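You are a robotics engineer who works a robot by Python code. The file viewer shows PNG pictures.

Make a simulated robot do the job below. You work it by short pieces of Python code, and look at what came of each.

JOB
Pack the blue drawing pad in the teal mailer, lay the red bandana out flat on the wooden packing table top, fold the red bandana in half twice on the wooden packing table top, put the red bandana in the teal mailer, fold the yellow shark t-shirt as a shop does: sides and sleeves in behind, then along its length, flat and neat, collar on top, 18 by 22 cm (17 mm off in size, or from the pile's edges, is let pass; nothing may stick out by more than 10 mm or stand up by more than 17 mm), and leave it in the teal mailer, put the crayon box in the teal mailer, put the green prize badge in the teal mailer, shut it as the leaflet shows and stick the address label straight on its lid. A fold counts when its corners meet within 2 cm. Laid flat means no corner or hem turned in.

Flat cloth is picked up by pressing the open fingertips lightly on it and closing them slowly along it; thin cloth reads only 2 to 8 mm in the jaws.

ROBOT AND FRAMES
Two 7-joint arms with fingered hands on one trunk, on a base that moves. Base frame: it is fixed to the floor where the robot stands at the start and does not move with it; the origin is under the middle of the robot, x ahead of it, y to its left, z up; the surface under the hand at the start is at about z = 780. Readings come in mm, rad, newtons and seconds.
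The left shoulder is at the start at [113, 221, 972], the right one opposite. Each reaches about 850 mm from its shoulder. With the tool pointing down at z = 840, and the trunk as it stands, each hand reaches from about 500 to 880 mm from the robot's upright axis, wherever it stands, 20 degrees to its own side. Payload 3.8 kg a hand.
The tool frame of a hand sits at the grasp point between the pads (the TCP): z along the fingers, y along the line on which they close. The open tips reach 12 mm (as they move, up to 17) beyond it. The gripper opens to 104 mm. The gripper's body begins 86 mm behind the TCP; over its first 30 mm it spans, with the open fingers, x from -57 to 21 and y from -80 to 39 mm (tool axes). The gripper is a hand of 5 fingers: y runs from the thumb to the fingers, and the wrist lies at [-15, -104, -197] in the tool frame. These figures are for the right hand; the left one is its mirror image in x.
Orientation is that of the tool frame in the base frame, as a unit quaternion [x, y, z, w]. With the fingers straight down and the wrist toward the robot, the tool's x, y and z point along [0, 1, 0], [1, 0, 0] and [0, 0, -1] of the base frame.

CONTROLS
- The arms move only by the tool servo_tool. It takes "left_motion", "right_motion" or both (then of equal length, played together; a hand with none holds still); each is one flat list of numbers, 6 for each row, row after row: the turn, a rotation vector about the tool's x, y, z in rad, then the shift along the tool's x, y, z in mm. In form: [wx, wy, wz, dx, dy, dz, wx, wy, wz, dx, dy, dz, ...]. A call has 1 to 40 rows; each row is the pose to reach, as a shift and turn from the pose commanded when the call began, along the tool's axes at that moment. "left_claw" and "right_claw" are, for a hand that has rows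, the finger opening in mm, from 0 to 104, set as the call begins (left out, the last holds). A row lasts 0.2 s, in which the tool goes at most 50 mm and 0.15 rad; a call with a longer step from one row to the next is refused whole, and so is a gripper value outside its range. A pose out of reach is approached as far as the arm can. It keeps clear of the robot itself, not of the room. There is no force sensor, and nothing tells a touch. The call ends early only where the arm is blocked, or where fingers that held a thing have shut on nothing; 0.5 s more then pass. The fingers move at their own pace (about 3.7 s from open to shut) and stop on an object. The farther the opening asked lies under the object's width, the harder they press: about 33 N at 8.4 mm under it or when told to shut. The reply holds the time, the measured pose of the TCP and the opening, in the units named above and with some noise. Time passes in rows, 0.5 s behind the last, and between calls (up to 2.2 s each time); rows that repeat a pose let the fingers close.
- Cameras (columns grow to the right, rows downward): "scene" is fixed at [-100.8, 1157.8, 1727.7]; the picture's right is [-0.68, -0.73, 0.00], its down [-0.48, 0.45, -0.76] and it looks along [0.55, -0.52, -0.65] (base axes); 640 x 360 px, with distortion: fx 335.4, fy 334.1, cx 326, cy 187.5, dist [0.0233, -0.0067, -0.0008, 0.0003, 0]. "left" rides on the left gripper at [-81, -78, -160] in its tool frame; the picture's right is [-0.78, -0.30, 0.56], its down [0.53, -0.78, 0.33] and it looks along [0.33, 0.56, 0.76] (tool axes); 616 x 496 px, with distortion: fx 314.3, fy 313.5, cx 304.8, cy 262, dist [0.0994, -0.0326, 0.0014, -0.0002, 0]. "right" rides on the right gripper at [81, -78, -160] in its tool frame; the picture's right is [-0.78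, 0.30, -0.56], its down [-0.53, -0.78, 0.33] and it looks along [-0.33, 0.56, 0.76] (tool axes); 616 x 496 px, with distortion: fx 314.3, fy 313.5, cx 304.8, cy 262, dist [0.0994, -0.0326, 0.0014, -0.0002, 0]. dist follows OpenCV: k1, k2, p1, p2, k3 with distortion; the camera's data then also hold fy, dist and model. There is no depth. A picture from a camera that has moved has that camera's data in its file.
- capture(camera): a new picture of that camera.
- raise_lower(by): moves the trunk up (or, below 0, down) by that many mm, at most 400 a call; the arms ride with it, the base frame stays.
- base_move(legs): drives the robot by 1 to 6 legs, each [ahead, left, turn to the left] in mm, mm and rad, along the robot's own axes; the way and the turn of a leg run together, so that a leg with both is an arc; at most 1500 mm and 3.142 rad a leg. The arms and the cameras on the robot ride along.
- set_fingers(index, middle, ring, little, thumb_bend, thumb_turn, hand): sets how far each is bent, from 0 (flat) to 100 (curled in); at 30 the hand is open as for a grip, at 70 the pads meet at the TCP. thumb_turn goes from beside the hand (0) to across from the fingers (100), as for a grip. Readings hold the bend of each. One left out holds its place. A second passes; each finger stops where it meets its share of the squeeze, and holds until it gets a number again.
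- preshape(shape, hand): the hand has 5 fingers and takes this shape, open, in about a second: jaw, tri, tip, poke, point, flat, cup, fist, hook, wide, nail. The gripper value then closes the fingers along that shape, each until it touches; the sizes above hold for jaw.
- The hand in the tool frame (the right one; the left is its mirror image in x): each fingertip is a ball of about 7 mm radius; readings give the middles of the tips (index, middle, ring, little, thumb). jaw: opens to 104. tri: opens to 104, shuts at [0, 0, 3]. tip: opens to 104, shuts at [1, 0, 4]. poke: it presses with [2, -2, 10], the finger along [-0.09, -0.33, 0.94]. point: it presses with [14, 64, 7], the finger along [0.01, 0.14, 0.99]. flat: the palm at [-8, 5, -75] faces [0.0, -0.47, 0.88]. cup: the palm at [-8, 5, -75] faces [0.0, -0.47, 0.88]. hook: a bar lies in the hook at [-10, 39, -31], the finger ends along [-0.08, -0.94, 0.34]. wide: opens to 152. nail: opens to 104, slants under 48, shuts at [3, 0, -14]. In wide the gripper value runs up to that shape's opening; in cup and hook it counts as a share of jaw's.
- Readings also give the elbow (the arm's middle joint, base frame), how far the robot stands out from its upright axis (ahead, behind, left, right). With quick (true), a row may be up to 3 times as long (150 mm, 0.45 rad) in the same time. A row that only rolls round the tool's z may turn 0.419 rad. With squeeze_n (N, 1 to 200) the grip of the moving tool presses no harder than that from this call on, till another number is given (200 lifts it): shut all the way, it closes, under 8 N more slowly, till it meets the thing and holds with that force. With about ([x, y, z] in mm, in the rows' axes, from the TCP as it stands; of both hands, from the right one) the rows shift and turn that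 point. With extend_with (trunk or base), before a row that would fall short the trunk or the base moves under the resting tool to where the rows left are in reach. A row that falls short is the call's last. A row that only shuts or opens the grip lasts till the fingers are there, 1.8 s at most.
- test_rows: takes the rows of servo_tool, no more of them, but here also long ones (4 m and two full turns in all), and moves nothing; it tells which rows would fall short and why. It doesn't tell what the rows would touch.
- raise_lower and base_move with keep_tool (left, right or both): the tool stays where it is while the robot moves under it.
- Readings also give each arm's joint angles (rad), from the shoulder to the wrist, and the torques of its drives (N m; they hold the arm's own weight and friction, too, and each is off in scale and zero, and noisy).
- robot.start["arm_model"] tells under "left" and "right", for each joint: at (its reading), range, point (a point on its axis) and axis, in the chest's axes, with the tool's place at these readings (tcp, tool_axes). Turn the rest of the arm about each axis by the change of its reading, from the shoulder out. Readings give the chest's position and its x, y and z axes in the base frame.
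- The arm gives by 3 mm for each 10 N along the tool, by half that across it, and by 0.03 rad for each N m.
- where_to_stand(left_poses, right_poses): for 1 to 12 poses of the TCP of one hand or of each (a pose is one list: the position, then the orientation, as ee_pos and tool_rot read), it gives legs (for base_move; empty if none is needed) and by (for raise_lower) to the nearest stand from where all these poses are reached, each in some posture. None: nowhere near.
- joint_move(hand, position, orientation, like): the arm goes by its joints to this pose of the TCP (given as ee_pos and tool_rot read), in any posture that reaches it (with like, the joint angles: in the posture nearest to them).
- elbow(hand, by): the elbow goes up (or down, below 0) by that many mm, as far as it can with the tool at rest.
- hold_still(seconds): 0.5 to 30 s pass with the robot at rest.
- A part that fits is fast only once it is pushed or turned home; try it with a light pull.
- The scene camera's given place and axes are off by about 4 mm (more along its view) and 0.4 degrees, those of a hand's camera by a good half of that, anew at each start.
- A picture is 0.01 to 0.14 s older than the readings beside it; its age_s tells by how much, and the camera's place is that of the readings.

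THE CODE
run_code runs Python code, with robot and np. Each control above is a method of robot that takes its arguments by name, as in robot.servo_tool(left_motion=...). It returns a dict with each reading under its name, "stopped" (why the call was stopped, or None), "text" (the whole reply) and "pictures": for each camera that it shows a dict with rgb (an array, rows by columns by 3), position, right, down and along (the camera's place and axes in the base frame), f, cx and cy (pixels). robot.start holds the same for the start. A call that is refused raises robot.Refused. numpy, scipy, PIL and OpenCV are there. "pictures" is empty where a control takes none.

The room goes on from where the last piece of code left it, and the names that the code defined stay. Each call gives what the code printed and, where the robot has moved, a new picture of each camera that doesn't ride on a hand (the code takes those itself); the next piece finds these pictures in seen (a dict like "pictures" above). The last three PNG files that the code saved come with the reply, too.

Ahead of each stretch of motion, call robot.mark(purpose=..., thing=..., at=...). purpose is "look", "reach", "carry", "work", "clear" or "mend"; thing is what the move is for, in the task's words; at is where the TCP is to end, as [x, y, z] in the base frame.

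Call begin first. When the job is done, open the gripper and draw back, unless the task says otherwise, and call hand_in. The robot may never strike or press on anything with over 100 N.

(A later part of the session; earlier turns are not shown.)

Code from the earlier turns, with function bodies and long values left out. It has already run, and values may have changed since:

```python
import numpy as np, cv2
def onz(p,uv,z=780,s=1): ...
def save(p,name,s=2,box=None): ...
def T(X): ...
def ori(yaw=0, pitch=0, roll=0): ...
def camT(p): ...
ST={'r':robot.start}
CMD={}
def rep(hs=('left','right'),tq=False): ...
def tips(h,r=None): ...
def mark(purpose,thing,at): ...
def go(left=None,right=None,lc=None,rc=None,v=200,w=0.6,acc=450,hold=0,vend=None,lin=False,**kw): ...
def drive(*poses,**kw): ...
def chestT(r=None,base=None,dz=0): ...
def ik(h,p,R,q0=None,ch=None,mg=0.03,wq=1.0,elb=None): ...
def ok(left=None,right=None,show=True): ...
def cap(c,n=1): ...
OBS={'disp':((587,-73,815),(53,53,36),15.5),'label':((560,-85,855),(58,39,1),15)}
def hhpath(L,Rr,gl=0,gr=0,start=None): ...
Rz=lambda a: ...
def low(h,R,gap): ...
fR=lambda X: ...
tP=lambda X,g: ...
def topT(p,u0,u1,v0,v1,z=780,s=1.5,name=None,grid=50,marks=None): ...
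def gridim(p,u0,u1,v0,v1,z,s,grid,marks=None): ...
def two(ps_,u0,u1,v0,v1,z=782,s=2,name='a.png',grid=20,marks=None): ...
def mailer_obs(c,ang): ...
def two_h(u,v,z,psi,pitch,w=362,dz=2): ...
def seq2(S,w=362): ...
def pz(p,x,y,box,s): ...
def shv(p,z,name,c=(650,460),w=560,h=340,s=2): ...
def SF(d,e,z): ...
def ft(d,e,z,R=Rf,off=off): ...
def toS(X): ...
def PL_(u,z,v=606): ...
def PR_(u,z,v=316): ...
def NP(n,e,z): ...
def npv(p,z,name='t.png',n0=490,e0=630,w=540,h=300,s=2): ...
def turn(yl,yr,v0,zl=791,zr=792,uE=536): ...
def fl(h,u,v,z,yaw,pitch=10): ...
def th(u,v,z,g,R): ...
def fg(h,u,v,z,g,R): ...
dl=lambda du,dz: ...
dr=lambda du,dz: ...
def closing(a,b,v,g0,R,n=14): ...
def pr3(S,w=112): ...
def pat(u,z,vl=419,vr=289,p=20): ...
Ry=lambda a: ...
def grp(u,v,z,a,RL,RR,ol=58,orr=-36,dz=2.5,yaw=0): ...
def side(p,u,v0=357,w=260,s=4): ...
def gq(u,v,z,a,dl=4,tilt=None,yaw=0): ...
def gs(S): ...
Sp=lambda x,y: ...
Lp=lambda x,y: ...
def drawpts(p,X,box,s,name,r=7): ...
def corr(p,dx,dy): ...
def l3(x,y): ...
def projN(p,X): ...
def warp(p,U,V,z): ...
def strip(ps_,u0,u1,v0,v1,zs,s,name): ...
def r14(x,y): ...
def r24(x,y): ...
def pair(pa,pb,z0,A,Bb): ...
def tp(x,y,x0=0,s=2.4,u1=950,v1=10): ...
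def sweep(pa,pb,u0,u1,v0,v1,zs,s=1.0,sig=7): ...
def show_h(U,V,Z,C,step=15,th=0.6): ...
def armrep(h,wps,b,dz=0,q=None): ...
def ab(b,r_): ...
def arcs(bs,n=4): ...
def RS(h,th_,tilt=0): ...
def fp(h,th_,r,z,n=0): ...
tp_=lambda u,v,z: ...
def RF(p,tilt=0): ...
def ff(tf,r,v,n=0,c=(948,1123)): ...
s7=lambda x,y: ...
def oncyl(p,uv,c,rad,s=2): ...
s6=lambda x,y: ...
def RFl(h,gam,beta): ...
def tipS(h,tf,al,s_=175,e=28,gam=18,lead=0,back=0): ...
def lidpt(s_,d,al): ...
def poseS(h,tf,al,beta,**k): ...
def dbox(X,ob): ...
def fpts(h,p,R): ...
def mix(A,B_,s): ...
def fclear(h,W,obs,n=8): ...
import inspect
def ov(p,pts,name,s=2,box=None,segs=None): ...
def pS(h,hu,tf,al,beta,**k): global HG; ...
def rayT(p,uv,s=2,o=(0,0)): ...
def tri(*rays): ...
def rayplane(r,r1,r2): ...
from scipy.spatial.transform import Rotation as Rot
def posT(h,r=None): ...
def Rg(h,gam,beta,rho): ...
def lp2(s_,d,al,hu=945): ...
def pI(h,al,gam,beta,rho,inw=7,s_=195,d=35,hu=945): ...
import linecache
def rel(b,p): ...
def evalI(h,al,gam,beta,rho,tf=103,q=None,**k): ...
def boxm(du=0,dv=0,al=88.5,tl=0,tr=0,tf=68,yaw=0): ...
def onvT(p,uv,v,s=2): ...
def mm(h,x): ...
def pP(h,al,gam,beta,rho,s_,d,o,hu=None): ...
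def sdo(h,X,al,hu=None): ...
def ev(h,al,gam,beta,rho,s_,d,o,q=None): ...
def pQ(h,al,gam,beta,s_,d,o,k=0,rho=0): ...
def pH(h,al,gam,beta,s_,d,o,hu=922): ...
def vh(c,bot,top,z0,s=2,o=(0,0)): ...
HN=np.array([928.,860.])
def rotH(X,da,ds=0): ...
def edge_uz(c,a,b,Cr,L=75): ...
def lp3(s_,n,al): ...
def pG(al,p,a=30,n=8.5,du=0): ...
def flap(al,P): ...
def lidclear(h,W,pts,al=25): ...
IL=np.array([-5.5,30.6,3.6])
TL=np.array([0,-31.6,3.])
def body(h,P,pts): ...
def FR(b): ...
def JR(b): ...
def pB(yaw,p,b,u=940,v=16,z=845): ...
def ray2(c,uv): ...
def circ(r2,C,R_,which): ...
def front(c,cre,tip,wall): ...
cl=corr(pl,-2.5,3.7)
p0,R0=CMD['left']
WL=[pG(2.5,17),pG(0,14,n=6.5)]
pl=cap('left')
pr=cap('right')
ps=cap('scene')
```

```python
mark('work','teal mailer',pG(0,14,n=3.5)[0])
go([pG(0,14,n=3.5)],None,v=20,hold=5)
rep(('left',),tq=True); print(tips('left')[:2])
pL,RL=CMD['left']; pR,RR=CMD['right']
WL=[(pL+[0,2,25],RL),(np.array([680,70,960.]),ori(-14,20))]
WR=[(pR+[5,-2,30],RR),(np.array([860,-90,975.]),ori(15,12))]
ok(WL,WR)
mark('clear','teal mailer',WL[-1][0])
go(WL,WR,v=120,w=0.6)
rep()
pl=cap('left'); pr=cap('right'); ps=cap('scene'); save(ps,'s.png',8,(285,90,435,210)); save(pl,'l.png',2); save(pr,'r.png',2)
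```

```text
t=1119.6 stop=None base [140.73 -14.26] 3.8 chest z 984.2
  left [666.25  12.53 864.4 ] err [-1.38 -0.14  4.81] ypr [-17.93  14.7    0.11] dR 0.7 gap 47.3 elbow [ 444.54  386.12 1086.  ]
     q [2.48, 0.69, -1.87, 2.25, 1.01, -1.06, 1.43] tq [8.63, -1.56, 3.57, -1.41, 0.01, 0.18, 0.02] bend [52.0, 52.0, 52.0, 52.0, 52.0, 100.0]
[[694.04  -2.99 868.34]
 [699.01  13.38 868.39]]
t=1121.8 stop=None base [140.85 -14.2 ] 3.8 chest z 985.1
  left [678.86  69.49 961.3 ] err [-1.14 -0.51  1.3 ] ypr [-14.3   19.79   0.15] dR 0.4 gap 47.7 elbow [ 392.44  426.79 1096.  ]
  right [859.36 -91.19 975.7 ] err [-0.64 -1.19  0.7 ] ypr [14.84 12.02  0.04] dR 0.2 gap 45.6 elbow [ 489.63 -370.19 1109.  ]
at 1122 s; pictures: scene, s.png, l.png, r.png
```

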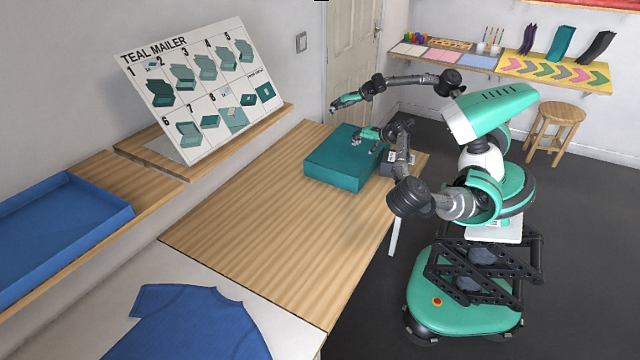

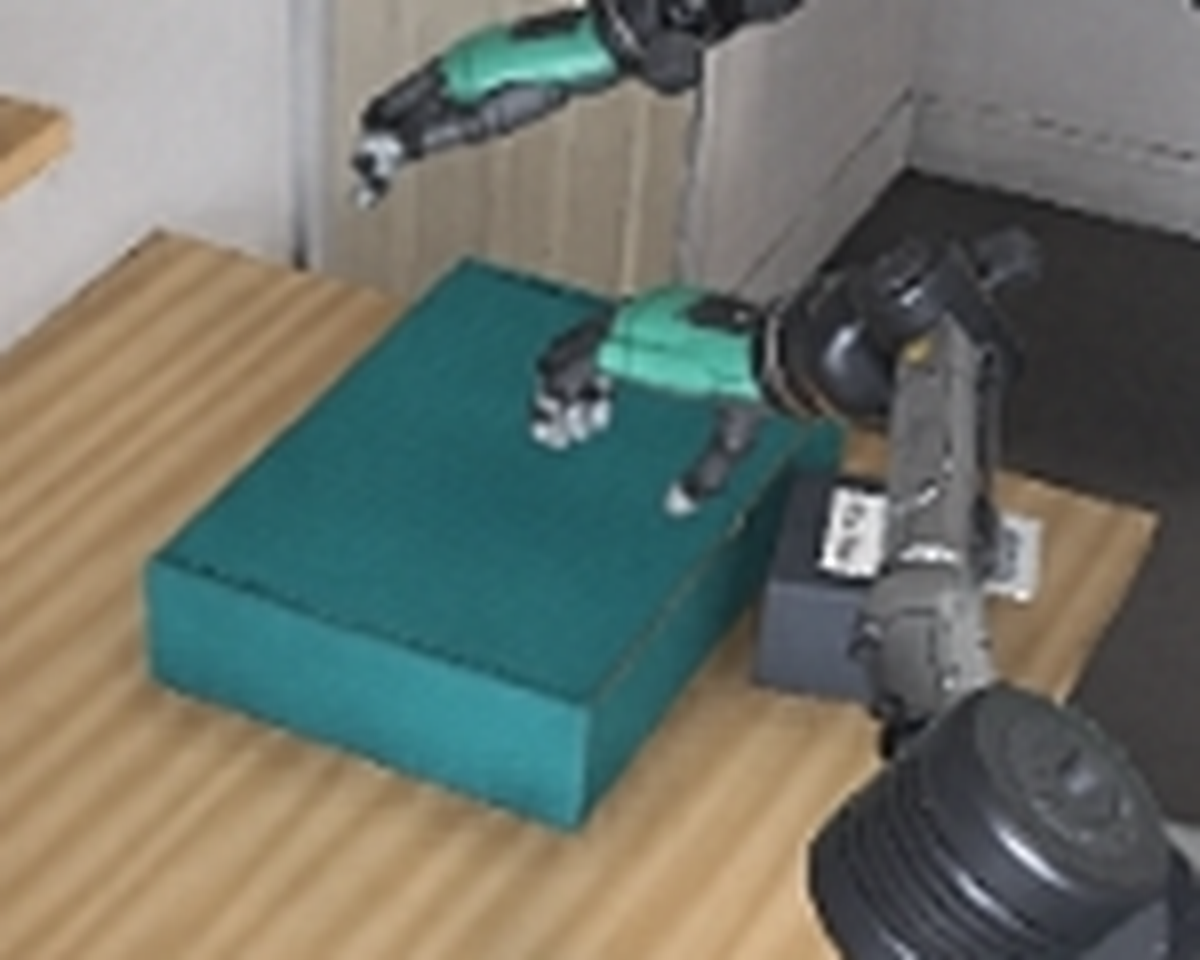

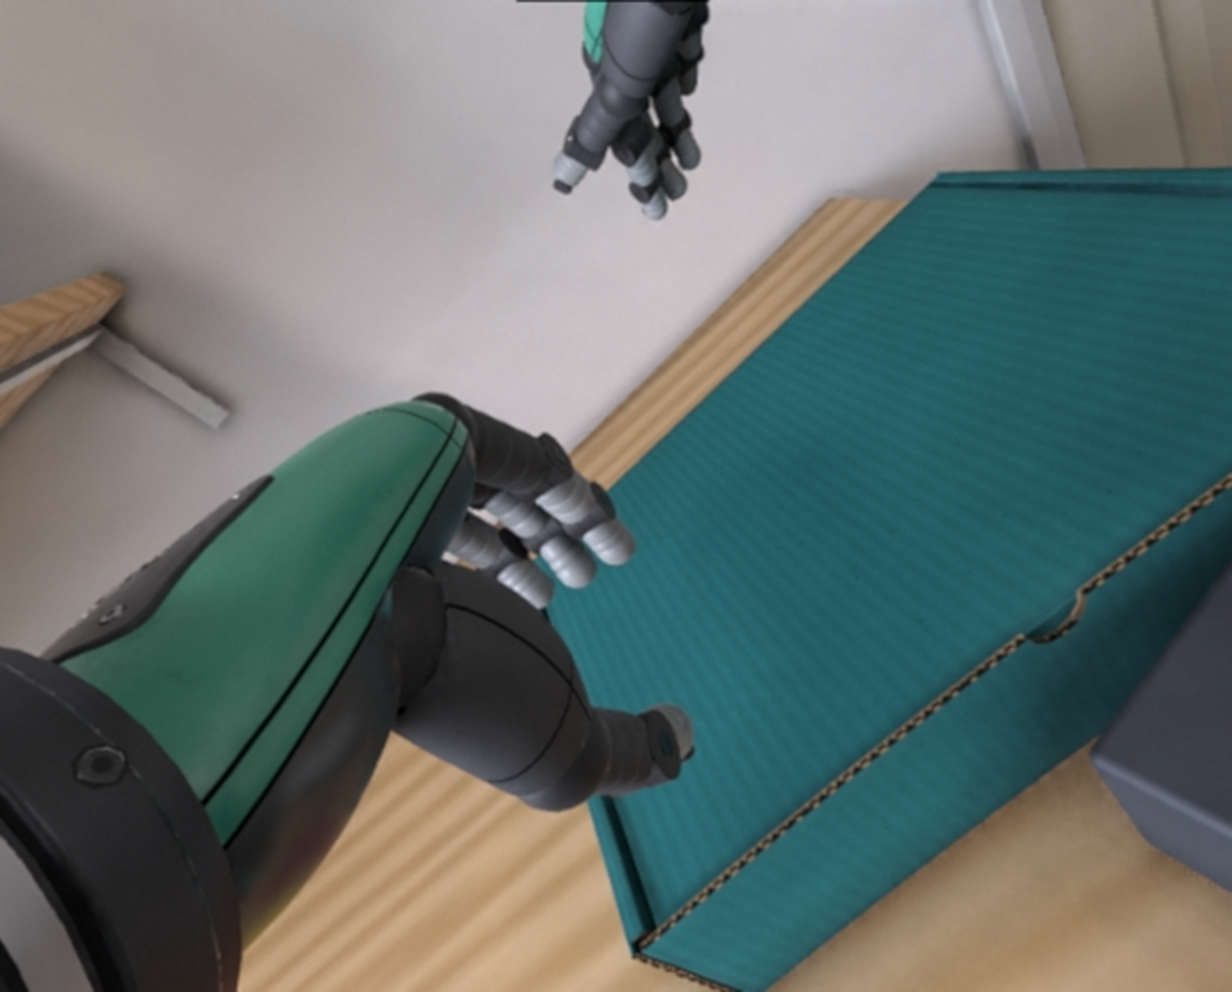

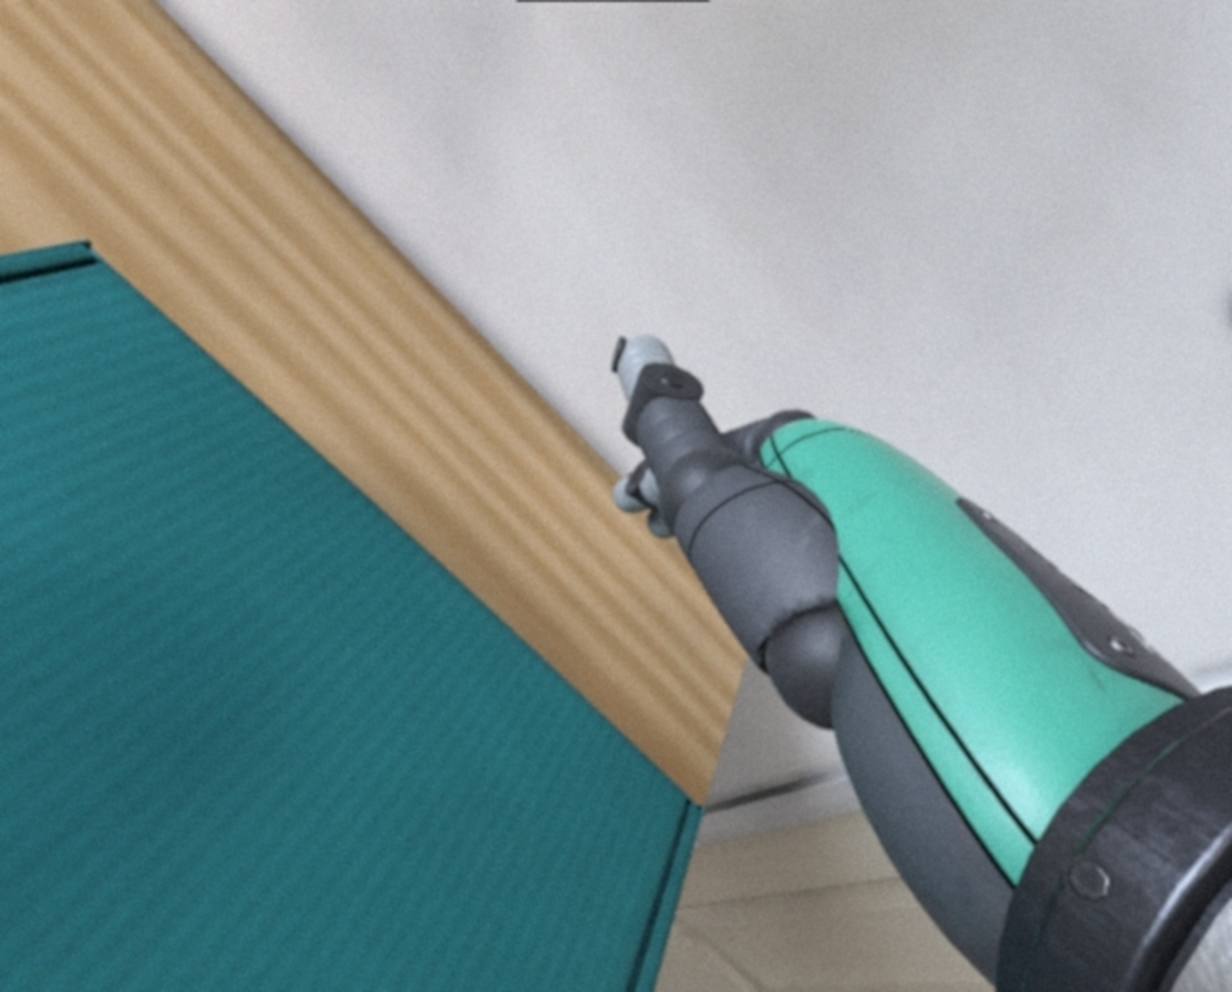

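```python
cl=corr(pl,-2.5,3.7); cr=corr(pr,-2,3)
print('rear R',tri(rayT(cl,(940,173)),rayT(cr,(702,806))))
print('left cam: rearR',T(onz(cl,(940,173),860,2)),'frontL',T(onz(cl,(634,956),860,2)),'notch',T(onz(cl,(1023,637),860,2)),T(onz(cl,(1083,592),860,2)),'front',T(onz(cl,(1232,481),860,2)))
print('right cam: rearL',T(onz(cr,(90,241),861,2)),'rearR',T(onz(cr,(702,806),861,2)))
print('scene',[np.round(T(onz(ps,(285+x/8,90+y/8),860,1))) for x,y in ((145,568),(468,258),(585,708))])
import glob,os
fs=sorted(glob.glob('*.png'),key=os.path.getmtime); print(fs)
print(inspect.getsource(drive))
save(ps,'a.png',8,(105,10,295,175))
```

```text
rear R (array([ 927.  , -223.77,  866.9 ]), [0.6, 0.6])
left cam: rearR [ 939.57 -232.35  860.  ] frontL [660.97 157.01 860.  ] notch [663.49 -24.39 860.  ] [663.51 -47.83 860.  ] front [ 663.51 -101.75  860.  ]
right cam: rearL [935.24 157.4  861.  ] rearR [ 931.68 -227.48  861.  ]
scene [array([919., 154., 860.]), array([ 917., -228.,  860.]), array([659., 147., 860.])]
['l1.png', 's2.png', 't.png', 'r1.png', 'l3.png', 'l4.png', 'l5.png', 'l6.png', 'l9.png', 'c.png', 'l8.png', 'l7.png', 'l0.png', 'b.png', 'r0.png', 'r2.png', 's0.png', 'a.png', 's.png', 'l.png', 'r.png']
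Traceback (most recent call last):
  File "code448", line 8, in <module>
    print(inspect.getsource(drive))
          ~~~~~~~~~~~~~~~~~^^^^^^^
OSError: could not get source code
at 1122 s; pictures: none, as the robot has not moved
```

```python
save(ps,'a.png',12,(200,70,295,150))
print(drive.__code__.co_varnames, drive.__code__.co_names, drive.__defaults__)
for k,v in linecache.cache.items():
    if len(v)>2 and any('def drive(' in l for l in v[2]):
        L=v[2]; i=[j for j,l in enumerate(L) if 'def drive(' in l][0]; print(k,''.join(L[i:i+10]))
qR=np.array([2.3,0.9,-1.8,2.0,0.5,-1.0,1.5]); qL=qR.copy()
for bu in (-20,-50,-80):
  for pit in (60,75):
    b=(bu,-14.3,3.8); out=[]
    for h,P in (('right',([490,-105,853],ori(15,pit))),('right',([517,-97,855],ori(15,pit))),('right',([750,-33,880],ori(0,pit-15))),('left',([800,-20,866],ori(-20,30)))):
        q,e,E=ik(h,np.array(P[0],float),P[1],qR,chestT(base=b),mg=0.04); out.append((round(e),round(q[3],2)))
    print(bu,pit,out)
```

```text
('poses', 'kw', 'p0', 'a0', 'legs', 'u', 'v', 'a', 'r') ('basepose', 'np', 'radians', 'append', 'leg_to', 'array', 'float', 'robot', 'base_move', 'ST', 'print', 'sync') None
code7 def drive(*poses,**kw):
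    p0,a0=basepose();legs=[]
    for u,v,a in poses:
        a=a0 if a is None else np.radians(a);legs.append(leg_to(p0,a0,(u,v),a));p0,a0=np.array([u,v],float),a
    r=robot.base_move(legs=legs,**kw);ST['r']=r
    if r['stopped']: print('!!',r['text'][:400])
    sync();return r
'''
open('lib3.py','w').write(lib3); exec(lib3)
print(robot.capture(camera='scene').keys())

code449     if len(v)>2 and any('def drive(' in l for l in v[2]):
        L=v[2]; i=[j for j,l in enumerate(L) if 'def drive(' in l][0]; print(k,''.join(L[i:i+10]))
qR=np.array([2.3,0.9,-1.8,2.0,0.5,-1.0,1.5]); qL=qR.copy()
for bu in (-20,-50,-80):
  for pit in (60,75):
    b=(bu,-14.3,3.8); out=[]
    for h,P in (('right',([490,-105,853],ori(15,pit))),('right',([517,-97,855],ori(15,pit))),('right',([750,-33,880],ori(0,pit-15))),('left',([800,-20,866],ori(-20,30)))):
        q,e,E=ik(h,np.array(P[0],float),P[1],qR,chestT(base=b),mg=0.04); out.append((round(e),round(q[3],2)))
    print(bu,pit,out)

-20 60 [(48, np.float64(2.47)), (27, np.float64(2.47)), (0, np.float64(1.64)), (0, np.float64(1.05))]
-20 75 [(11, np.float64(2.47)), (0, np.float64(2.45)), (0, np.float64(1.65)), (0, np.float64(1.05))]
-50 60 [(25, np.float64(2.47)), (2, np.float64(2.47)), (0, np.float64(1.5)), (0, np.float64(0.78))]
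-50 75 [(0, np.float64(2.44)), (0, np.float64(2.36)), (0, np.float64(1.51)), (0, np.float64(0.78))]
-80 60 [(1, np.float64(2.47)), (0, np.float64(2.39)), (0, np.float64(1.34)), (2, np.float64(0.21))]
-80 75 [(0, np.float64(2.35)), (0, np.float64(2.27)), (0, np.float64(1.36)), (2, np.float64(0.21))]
at 1122 s; pictures: a.png
```

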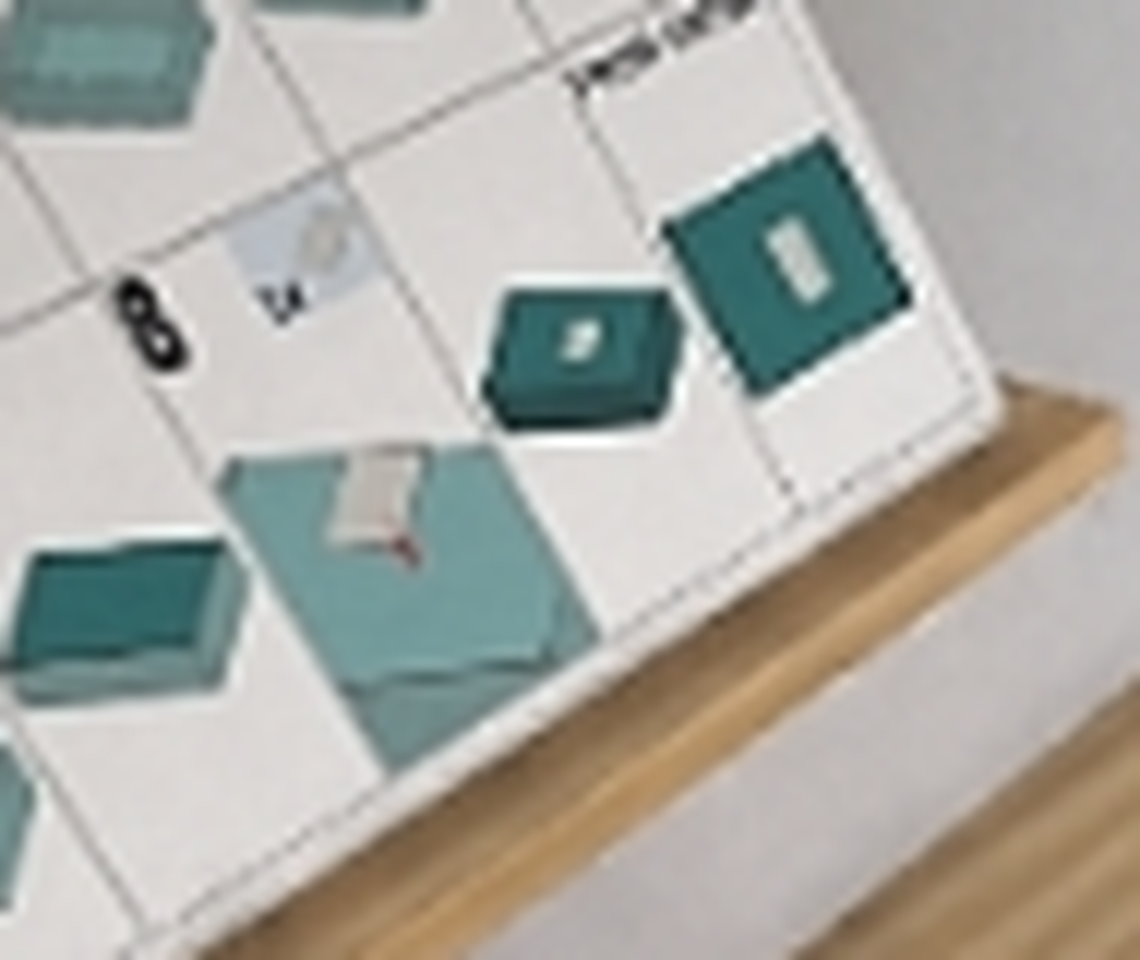

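```python
for b in ((-35,-30,-6),(-50,-25,-4),(-50,-30,-8),(-65,-25,-6)):
    out=[]
    for h,P in (('right',([478,-108,870],ori(15,72))),('right',([517,-97,855],ori(15,72))),('right',([517,-97,920],ori(15,68))),('right',([750,-33,910],ori(0,60))),('left',([845,-25,866],ori(-30,28))),('left',([745,-25,866],ori(-30,25))),('left',([700,110,950],ori(-25,25)))):
        q,e,E=ik(h,np.array(P[0],float),P[1],qR,chestT(base=b),mg=0.04); out.append((round(e),round(float(q[3]),2)))
    print(b,out)
print(ST['r']['stands out'])
```

```text
(-35, -30, -6) [(0, 2.44), (0, 2.28), (0, 2.41), (0, 1.34), (0, 0.76), (0, 1.44), (0, 1.68)]
(-50, -25, -4) [(0, 2.43), (0, 2.27), (0, 2.39), (0, 1.32), (0, 0.35), (0, 1.3), (0, 1.58)]
(-50, -30, -8) [(0, 2.37), (0, 2.21), (0, 2.32), (0, 1.2), (0, 0.67), (0, 1.4), (0, 1.65)]
(-65, -25, -6) [(0, 2.36), (0, 2.2), (0, 2.31), (0, 1.18), (5, 0.2), (0, 1.26), (0, 1.54)]
[790.0, 390.0, 490.0, 450.0]
at 1122 s; pictures: none, as the robot has not moved
```

```python
mark('reach','address label',[517,-97,855])
ST['r']=robot.preshape(shape='tri',hand='right')
drive((-42,-30,-7))
rep()
p,R=posT('right'); print(np.round((tips('right')-p)@R,1))
pl=cap('left'); pr=cap('right'); ps=cap('scene'); save(ps,'s.png',8,(285,90,435,210)); save(pl,'l.png',2); save(pr,'r.png',2)
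```

```text
t=1124.8 stop=None base [-43.1  -34.74] -7.2 chest z 985.1
  left [503.87 -45.65 961.  ] err [0. 0. 0.] ypr [-24.84  19.73   0.09] dR 0.0 gap 47.7 elbow [ 287.52  358.56 1096.1 ]
  right [ 652.1  -237.71  974.4 ] err [0. 0. 0.] ypr [ 4.28 11.91  0.  ] dR 0.0 gap 103.6 elbow [ 236.58 -442.79 1107.9 ]
[[  9.4  57.6   3.8]
 [ -9.1  57.3   4.1]
 [-24.9  -7.3 -55. ]
 [-36.7  -8.3 -62.3]
 [ -0.4 -58.7   2.4]]
at 1125 s; pictures: scene, s.png, l.png, r.png
```

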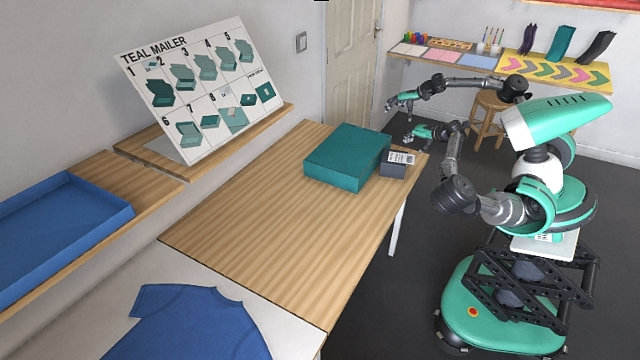

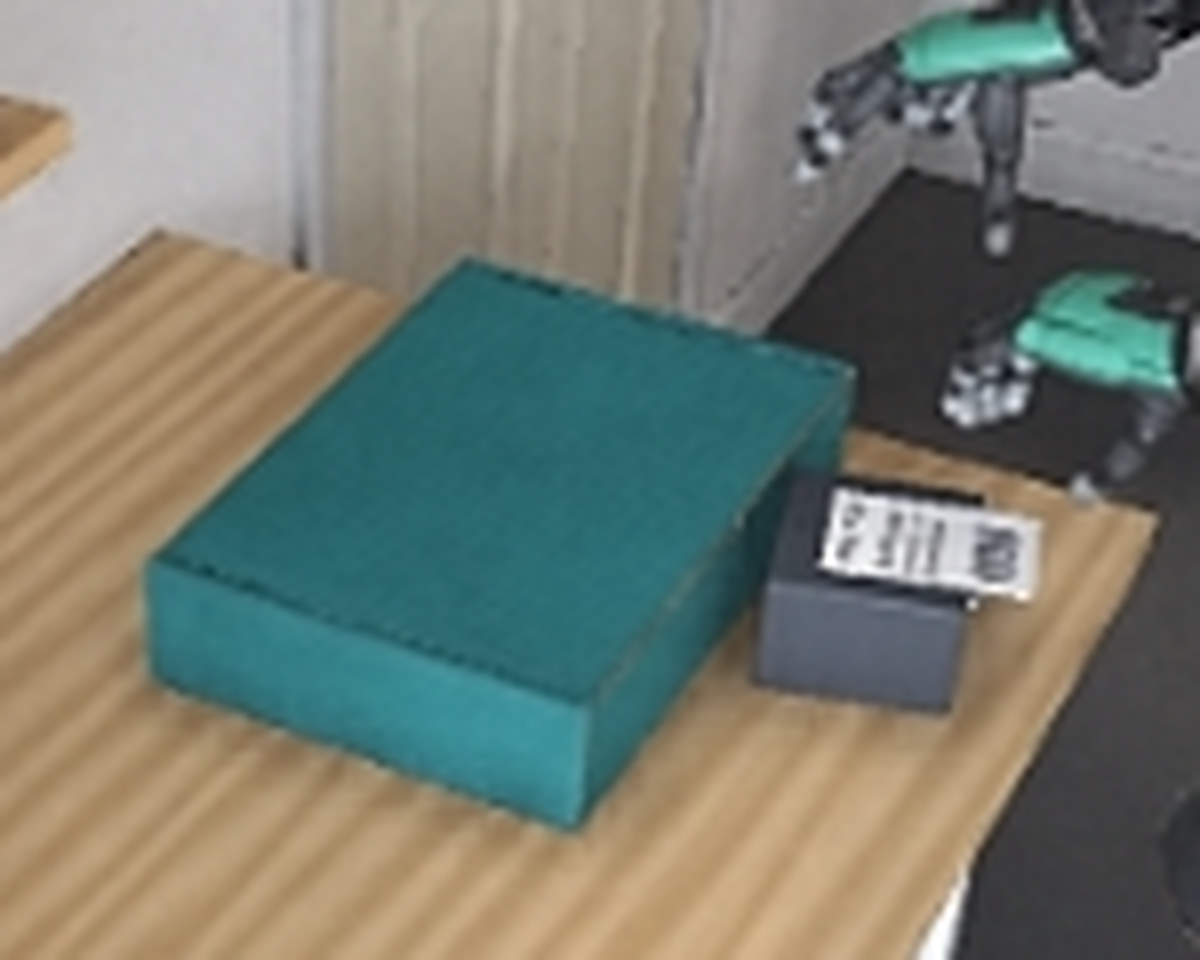

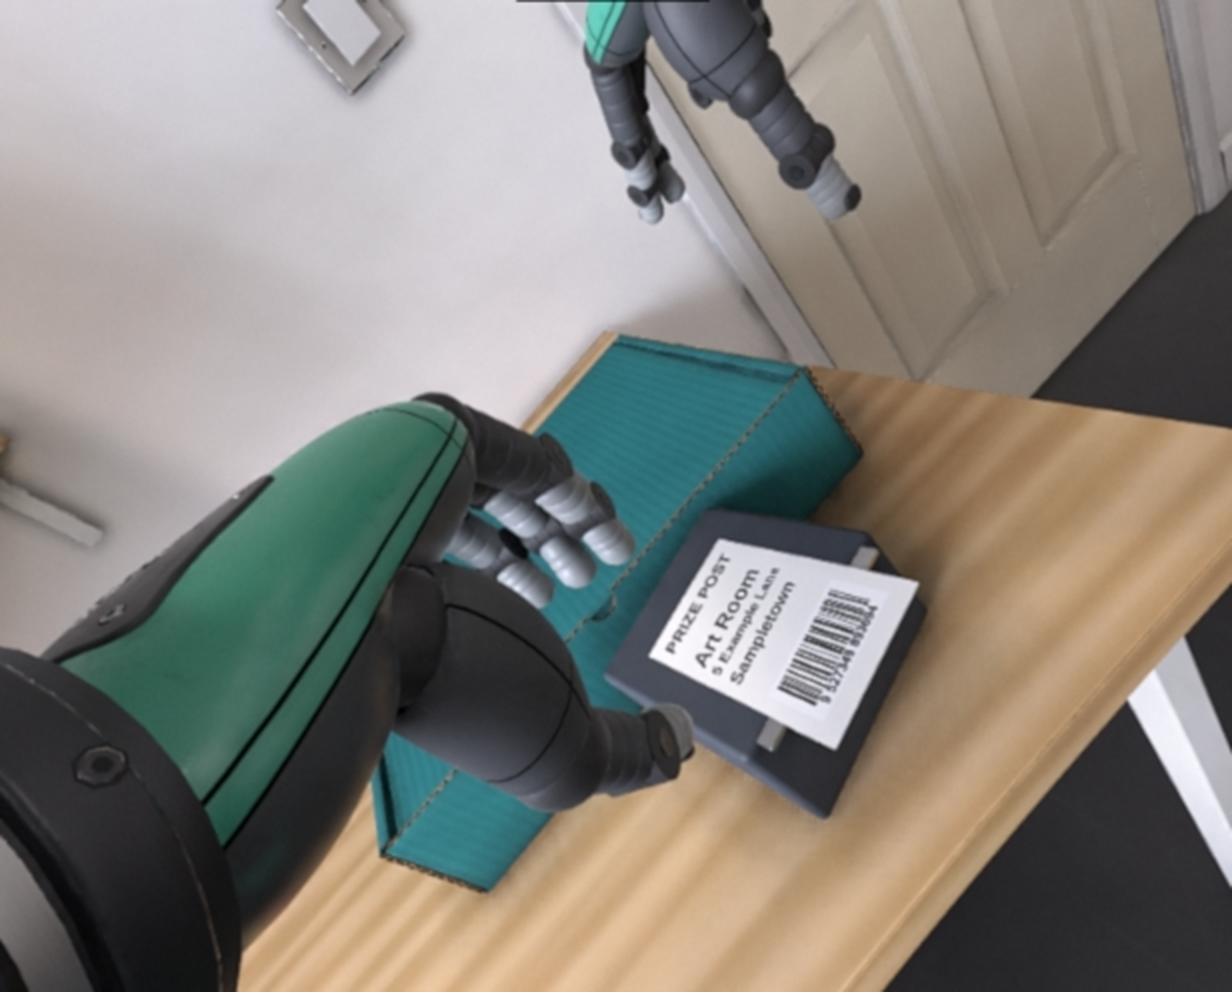

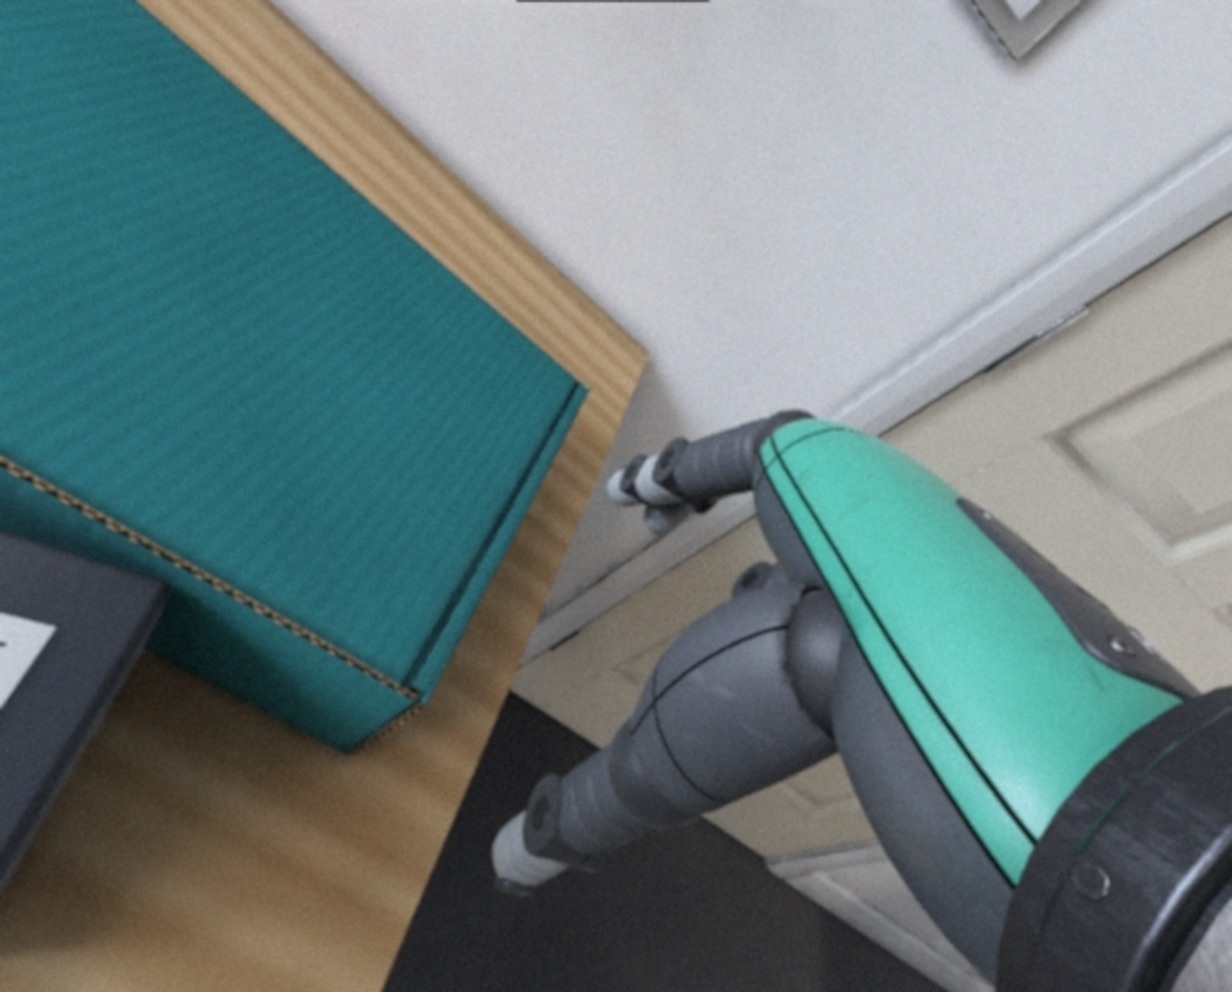

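```python
cl=corr(pl,-2.5,3.7); cr=corr(pr,-2,3)
Lc=dict(TL=(650,654),TR=(719,539),BR=(919,581),BL=(836,750)); Sc=dict(TL=(820,572),TR=(837,488),BR=(1043,520),BL=(1030,603))
for k in Lc: print(k,tri(rayT(cl,Lc[k]),rayT(ps,Sc[k],8,(285,90))),np.round(T(onz(cl,Lc[k],853,2)),1))
print('TR',tri(rayT(cl,Lc['TR']),rayT(cr,(55,626))))
print('disp rear right',tri(rayT(cl,(707,509)),rayT(cr,(166,584))))
print('box front right',tri(rayT(cl,(808,368)),rayT(cr,(427,702))),tri(rayT(cl,(862,452)),rayT(cr,(350,752))),'rear right',tri(rayT(cl,(618,335)),rayT(cr,(588,388))))
print('disp front-left edge',vh(cl,(826,818),(748,763),779))
# rectangle fit with free tilt: depth from right angles and known size
from scipy.optimize import least_squares
def rect(x,w,l):
    R=Rot.from_rotvec(x[3:6]).as_matrix(); return [x[:3]+R@np.array(c) for c in ((l/2,w/2,0),(l/2,-w/2,0),(-l/2,-w/2,0),(-l/2,w/2,0))]
def res(x):
    P=rect(x,x[6],x[7]); r=[]
    for X,k in zip(P,('TL','TR','BR','BL')):
        o,d=rayT(cl,Lc[k]); r+=list(np.cross(X-o,d))
    o,d=rayT(cr,(55,626)); r+=list(0.5*np.cross(P[1]-o,d)); return r
s_=least_squares(res,[560,-85,853,0,0,0.26,77,115]); print(np.round(s_.x[:3],1),np.round(np.degrees(s_.x[3:6]),1),s_.x[6:],np.round(rect(s_.x,*s_.x[6:]),1),np.abs(s_.fun).max())
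save(pl,'l.png',6,(290,235,480,420))
```

```text
TL (array([606.15, -36.21, 853.36]), [3.0, 3.0]) [610.8 -36.9 853. ]
TR (array([ 624.28, -109.33,  857.17]), [1.2, 1.2]) [ 631.  -110.8  853. ]
BR (array([ 513.78, -137.37,  856.6 ]), [2.2, 2.2]) [ 518.9 -139.6  853. ]
BL (array([496.3 , -64.01, 852.44]), [1.7, 1.7]) [497.9 -64.4 853. ]
TR (array([ 630.63, -110.15,  853.79]), [0.6, 0.6])
disp rear right (array([ 661.23, -122.94,  850.92]), [0.5, 0.5])
box front right (array([ 666.73, -227.82,  860.88]), [0.5, 0.5]) (array([ 665.04, -225.24,  783.33]), [1.4, 1.4]) rear right (array([ 931.64, -226.46,  865.04]), [0.4, 0.4])
disp front-left edge (array([526.1, -37.3, 779. ]), array([525.9, -35.5, 848.5]))
[564.  -87.4 854.1] [-2.4  1.3 13.6] [ 76.   118.29] [[ 612.5  -36.6  851.1]
 [ 630.4 -110.4  854.1]
 [ 515.4 -138.2  857.2]
 [ 497.5  -64.4  854.2]] 0.38203809507976416
at 1125 s; pictures: l.png
```

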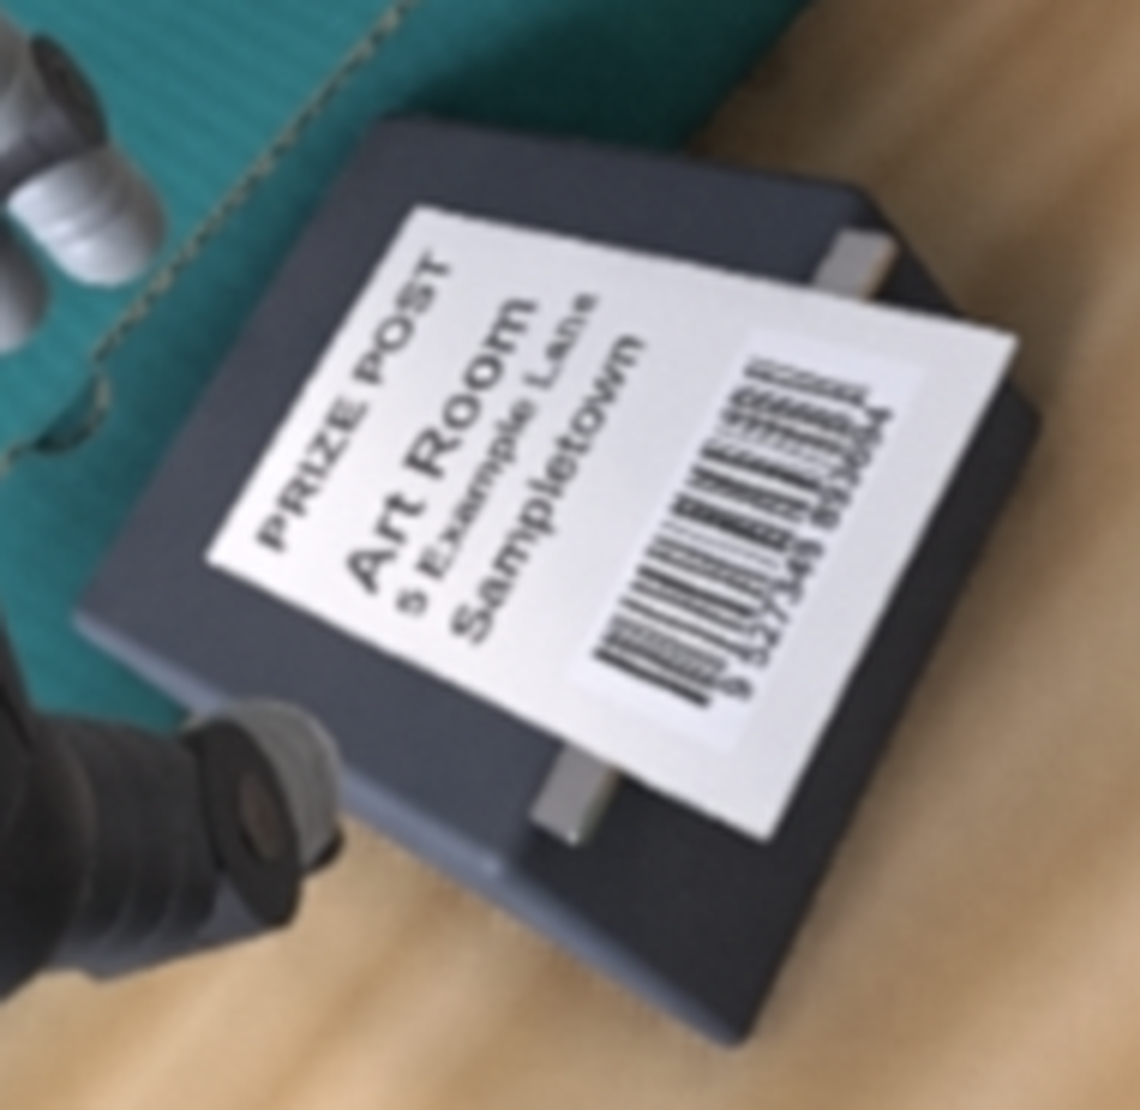

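```python
bnow=(-43.1,-34.7,-7.2)
ya=13.6; dL=np.array([np.cos(np.radians(ya)),np.sin(np.radians(ya)),0]); Ne=np.array([506.5,-101.3,857.])
RG=ori(ya,82)
WR=[(np.array([565,-220,955.]),ori(8,42)),(np.array([485,-155,900.]),ori(12,70)),(Ne-28*dL+[0,0,2],RG)]
pL,RL=CMD['left']
WL=[(np.array([535,30,975.]),ori(-30,20)),(np.array([575,95,980.]),ori(-36,22)),(np.array([605,130,980.]),ori(-42,24))]
print(hhpath(WL,WR,48,104))
ok(WL,WR)
mark('reach','address label',Ne+11*dL)
```

```text
(96.3, (15, 0))
13 rows: right hand would fall short: row 9, 10 (row 9: joint 4 at its end (1 is at the shoulder); short by 20.0 mm and 0.07 rad; another posture of the arm reaches the last pose; with extend_with the robot looks for a place from which the rows are in reach)
left
at 1125 s; pictures: scene
```

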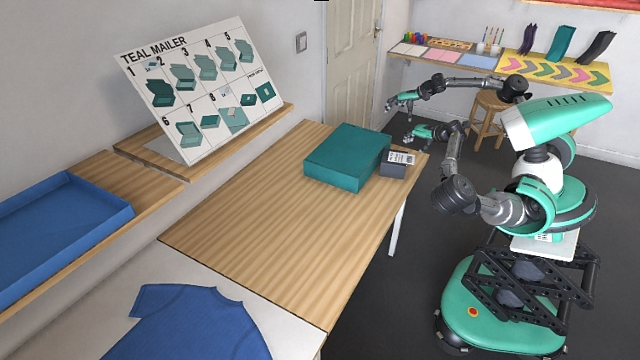

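```python
WR=[(np.array([585,-235,935.]),ori(8,50)),(np.array([495,-195,872.]),ori(12,78)),(Ne-28*dL+[0,0,2],RG)]
print(hhpath(WL,WR,48,104))
ok(WL,WR)
DISP={'disp':((593,-80,815),(58,55,38),13.6),'label':((564,-87,854),(60,39,2),13.6)}
print(OBS if False else '')
for i,(p,R) in enumerate(WR):
    print([ (k,round(min(dbox(p+R@np.array(x,float),o)-r_ for x,r_ in (([9,24,4],7),([0,-25,3],8),([5,-55,-45],13),([81,-78,-160],25),([-15,-30,-125],45))))) for k,o in DISP.items()])
```

```text
(94.6, (15, 0))

[('disp', 103), ('label', 107)]
[('disp', 66), ('label', 53)]
[('disp', 52), ('label', 25)]
at 1125 s; pictures: scene
```

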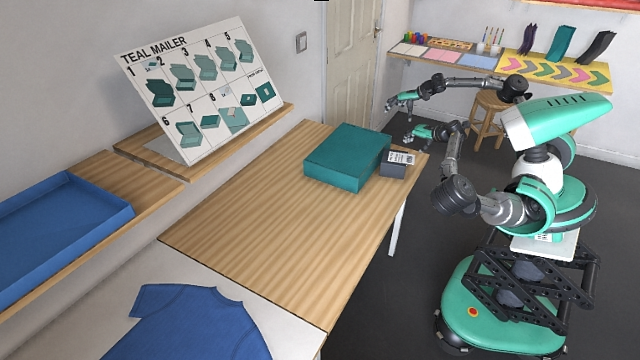

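```python
go(WL,WR,lc=0,rc=34,v=170,w=0.55)
rep()
p,R=posT('right'); print(np.round((tips('right')-p)@R,1)); print(tips('right'))
pl=cap('left'); pr=cap('right'); ps=cap('scene'); save(ps,'s.png',8,(330,110,480,230)); save(pl,'l.png',2); save(pr,'r.png',2)
```

```text
t=1129.0 stop=None base [-43.01 -34.77] -7.2 chest z 984.8
  left [604.57 128.79 979.6 ] err [-0.43 -1.21 -0.4 ] ypr [-42.06  23.95   0.08] dR 0.1 gap 0.0 elbow [ 223.2   432.62 1019.1 ]
  right [ 478.9  -108.12  859.1 ] err [-0.39 -0.24  0.1 ] ypr [13.53 81.86  0.07] dR 0.2 gap 33.9 elbow [ 245.77 -474.17  910.  ]
[[  9.1  24.    3.8]
 [ -7.3  24.7   3.6]
 [-24.9  -7.3 -55. ]
 [-36.8  -8.5 -62.5]
 [ -0.3 -24.9   3.4]]
[[ 483.74  -97.62  882.33]
 [ 487.48 -113.59  883.03]
 [ 430.78 -145.31  859.63]
 [ 426.19 -158.66  859.49]
 [ 478.81 -108.42  833.97]]
at 1129 s; pictures: scene, s.png, l.png, r.png
```

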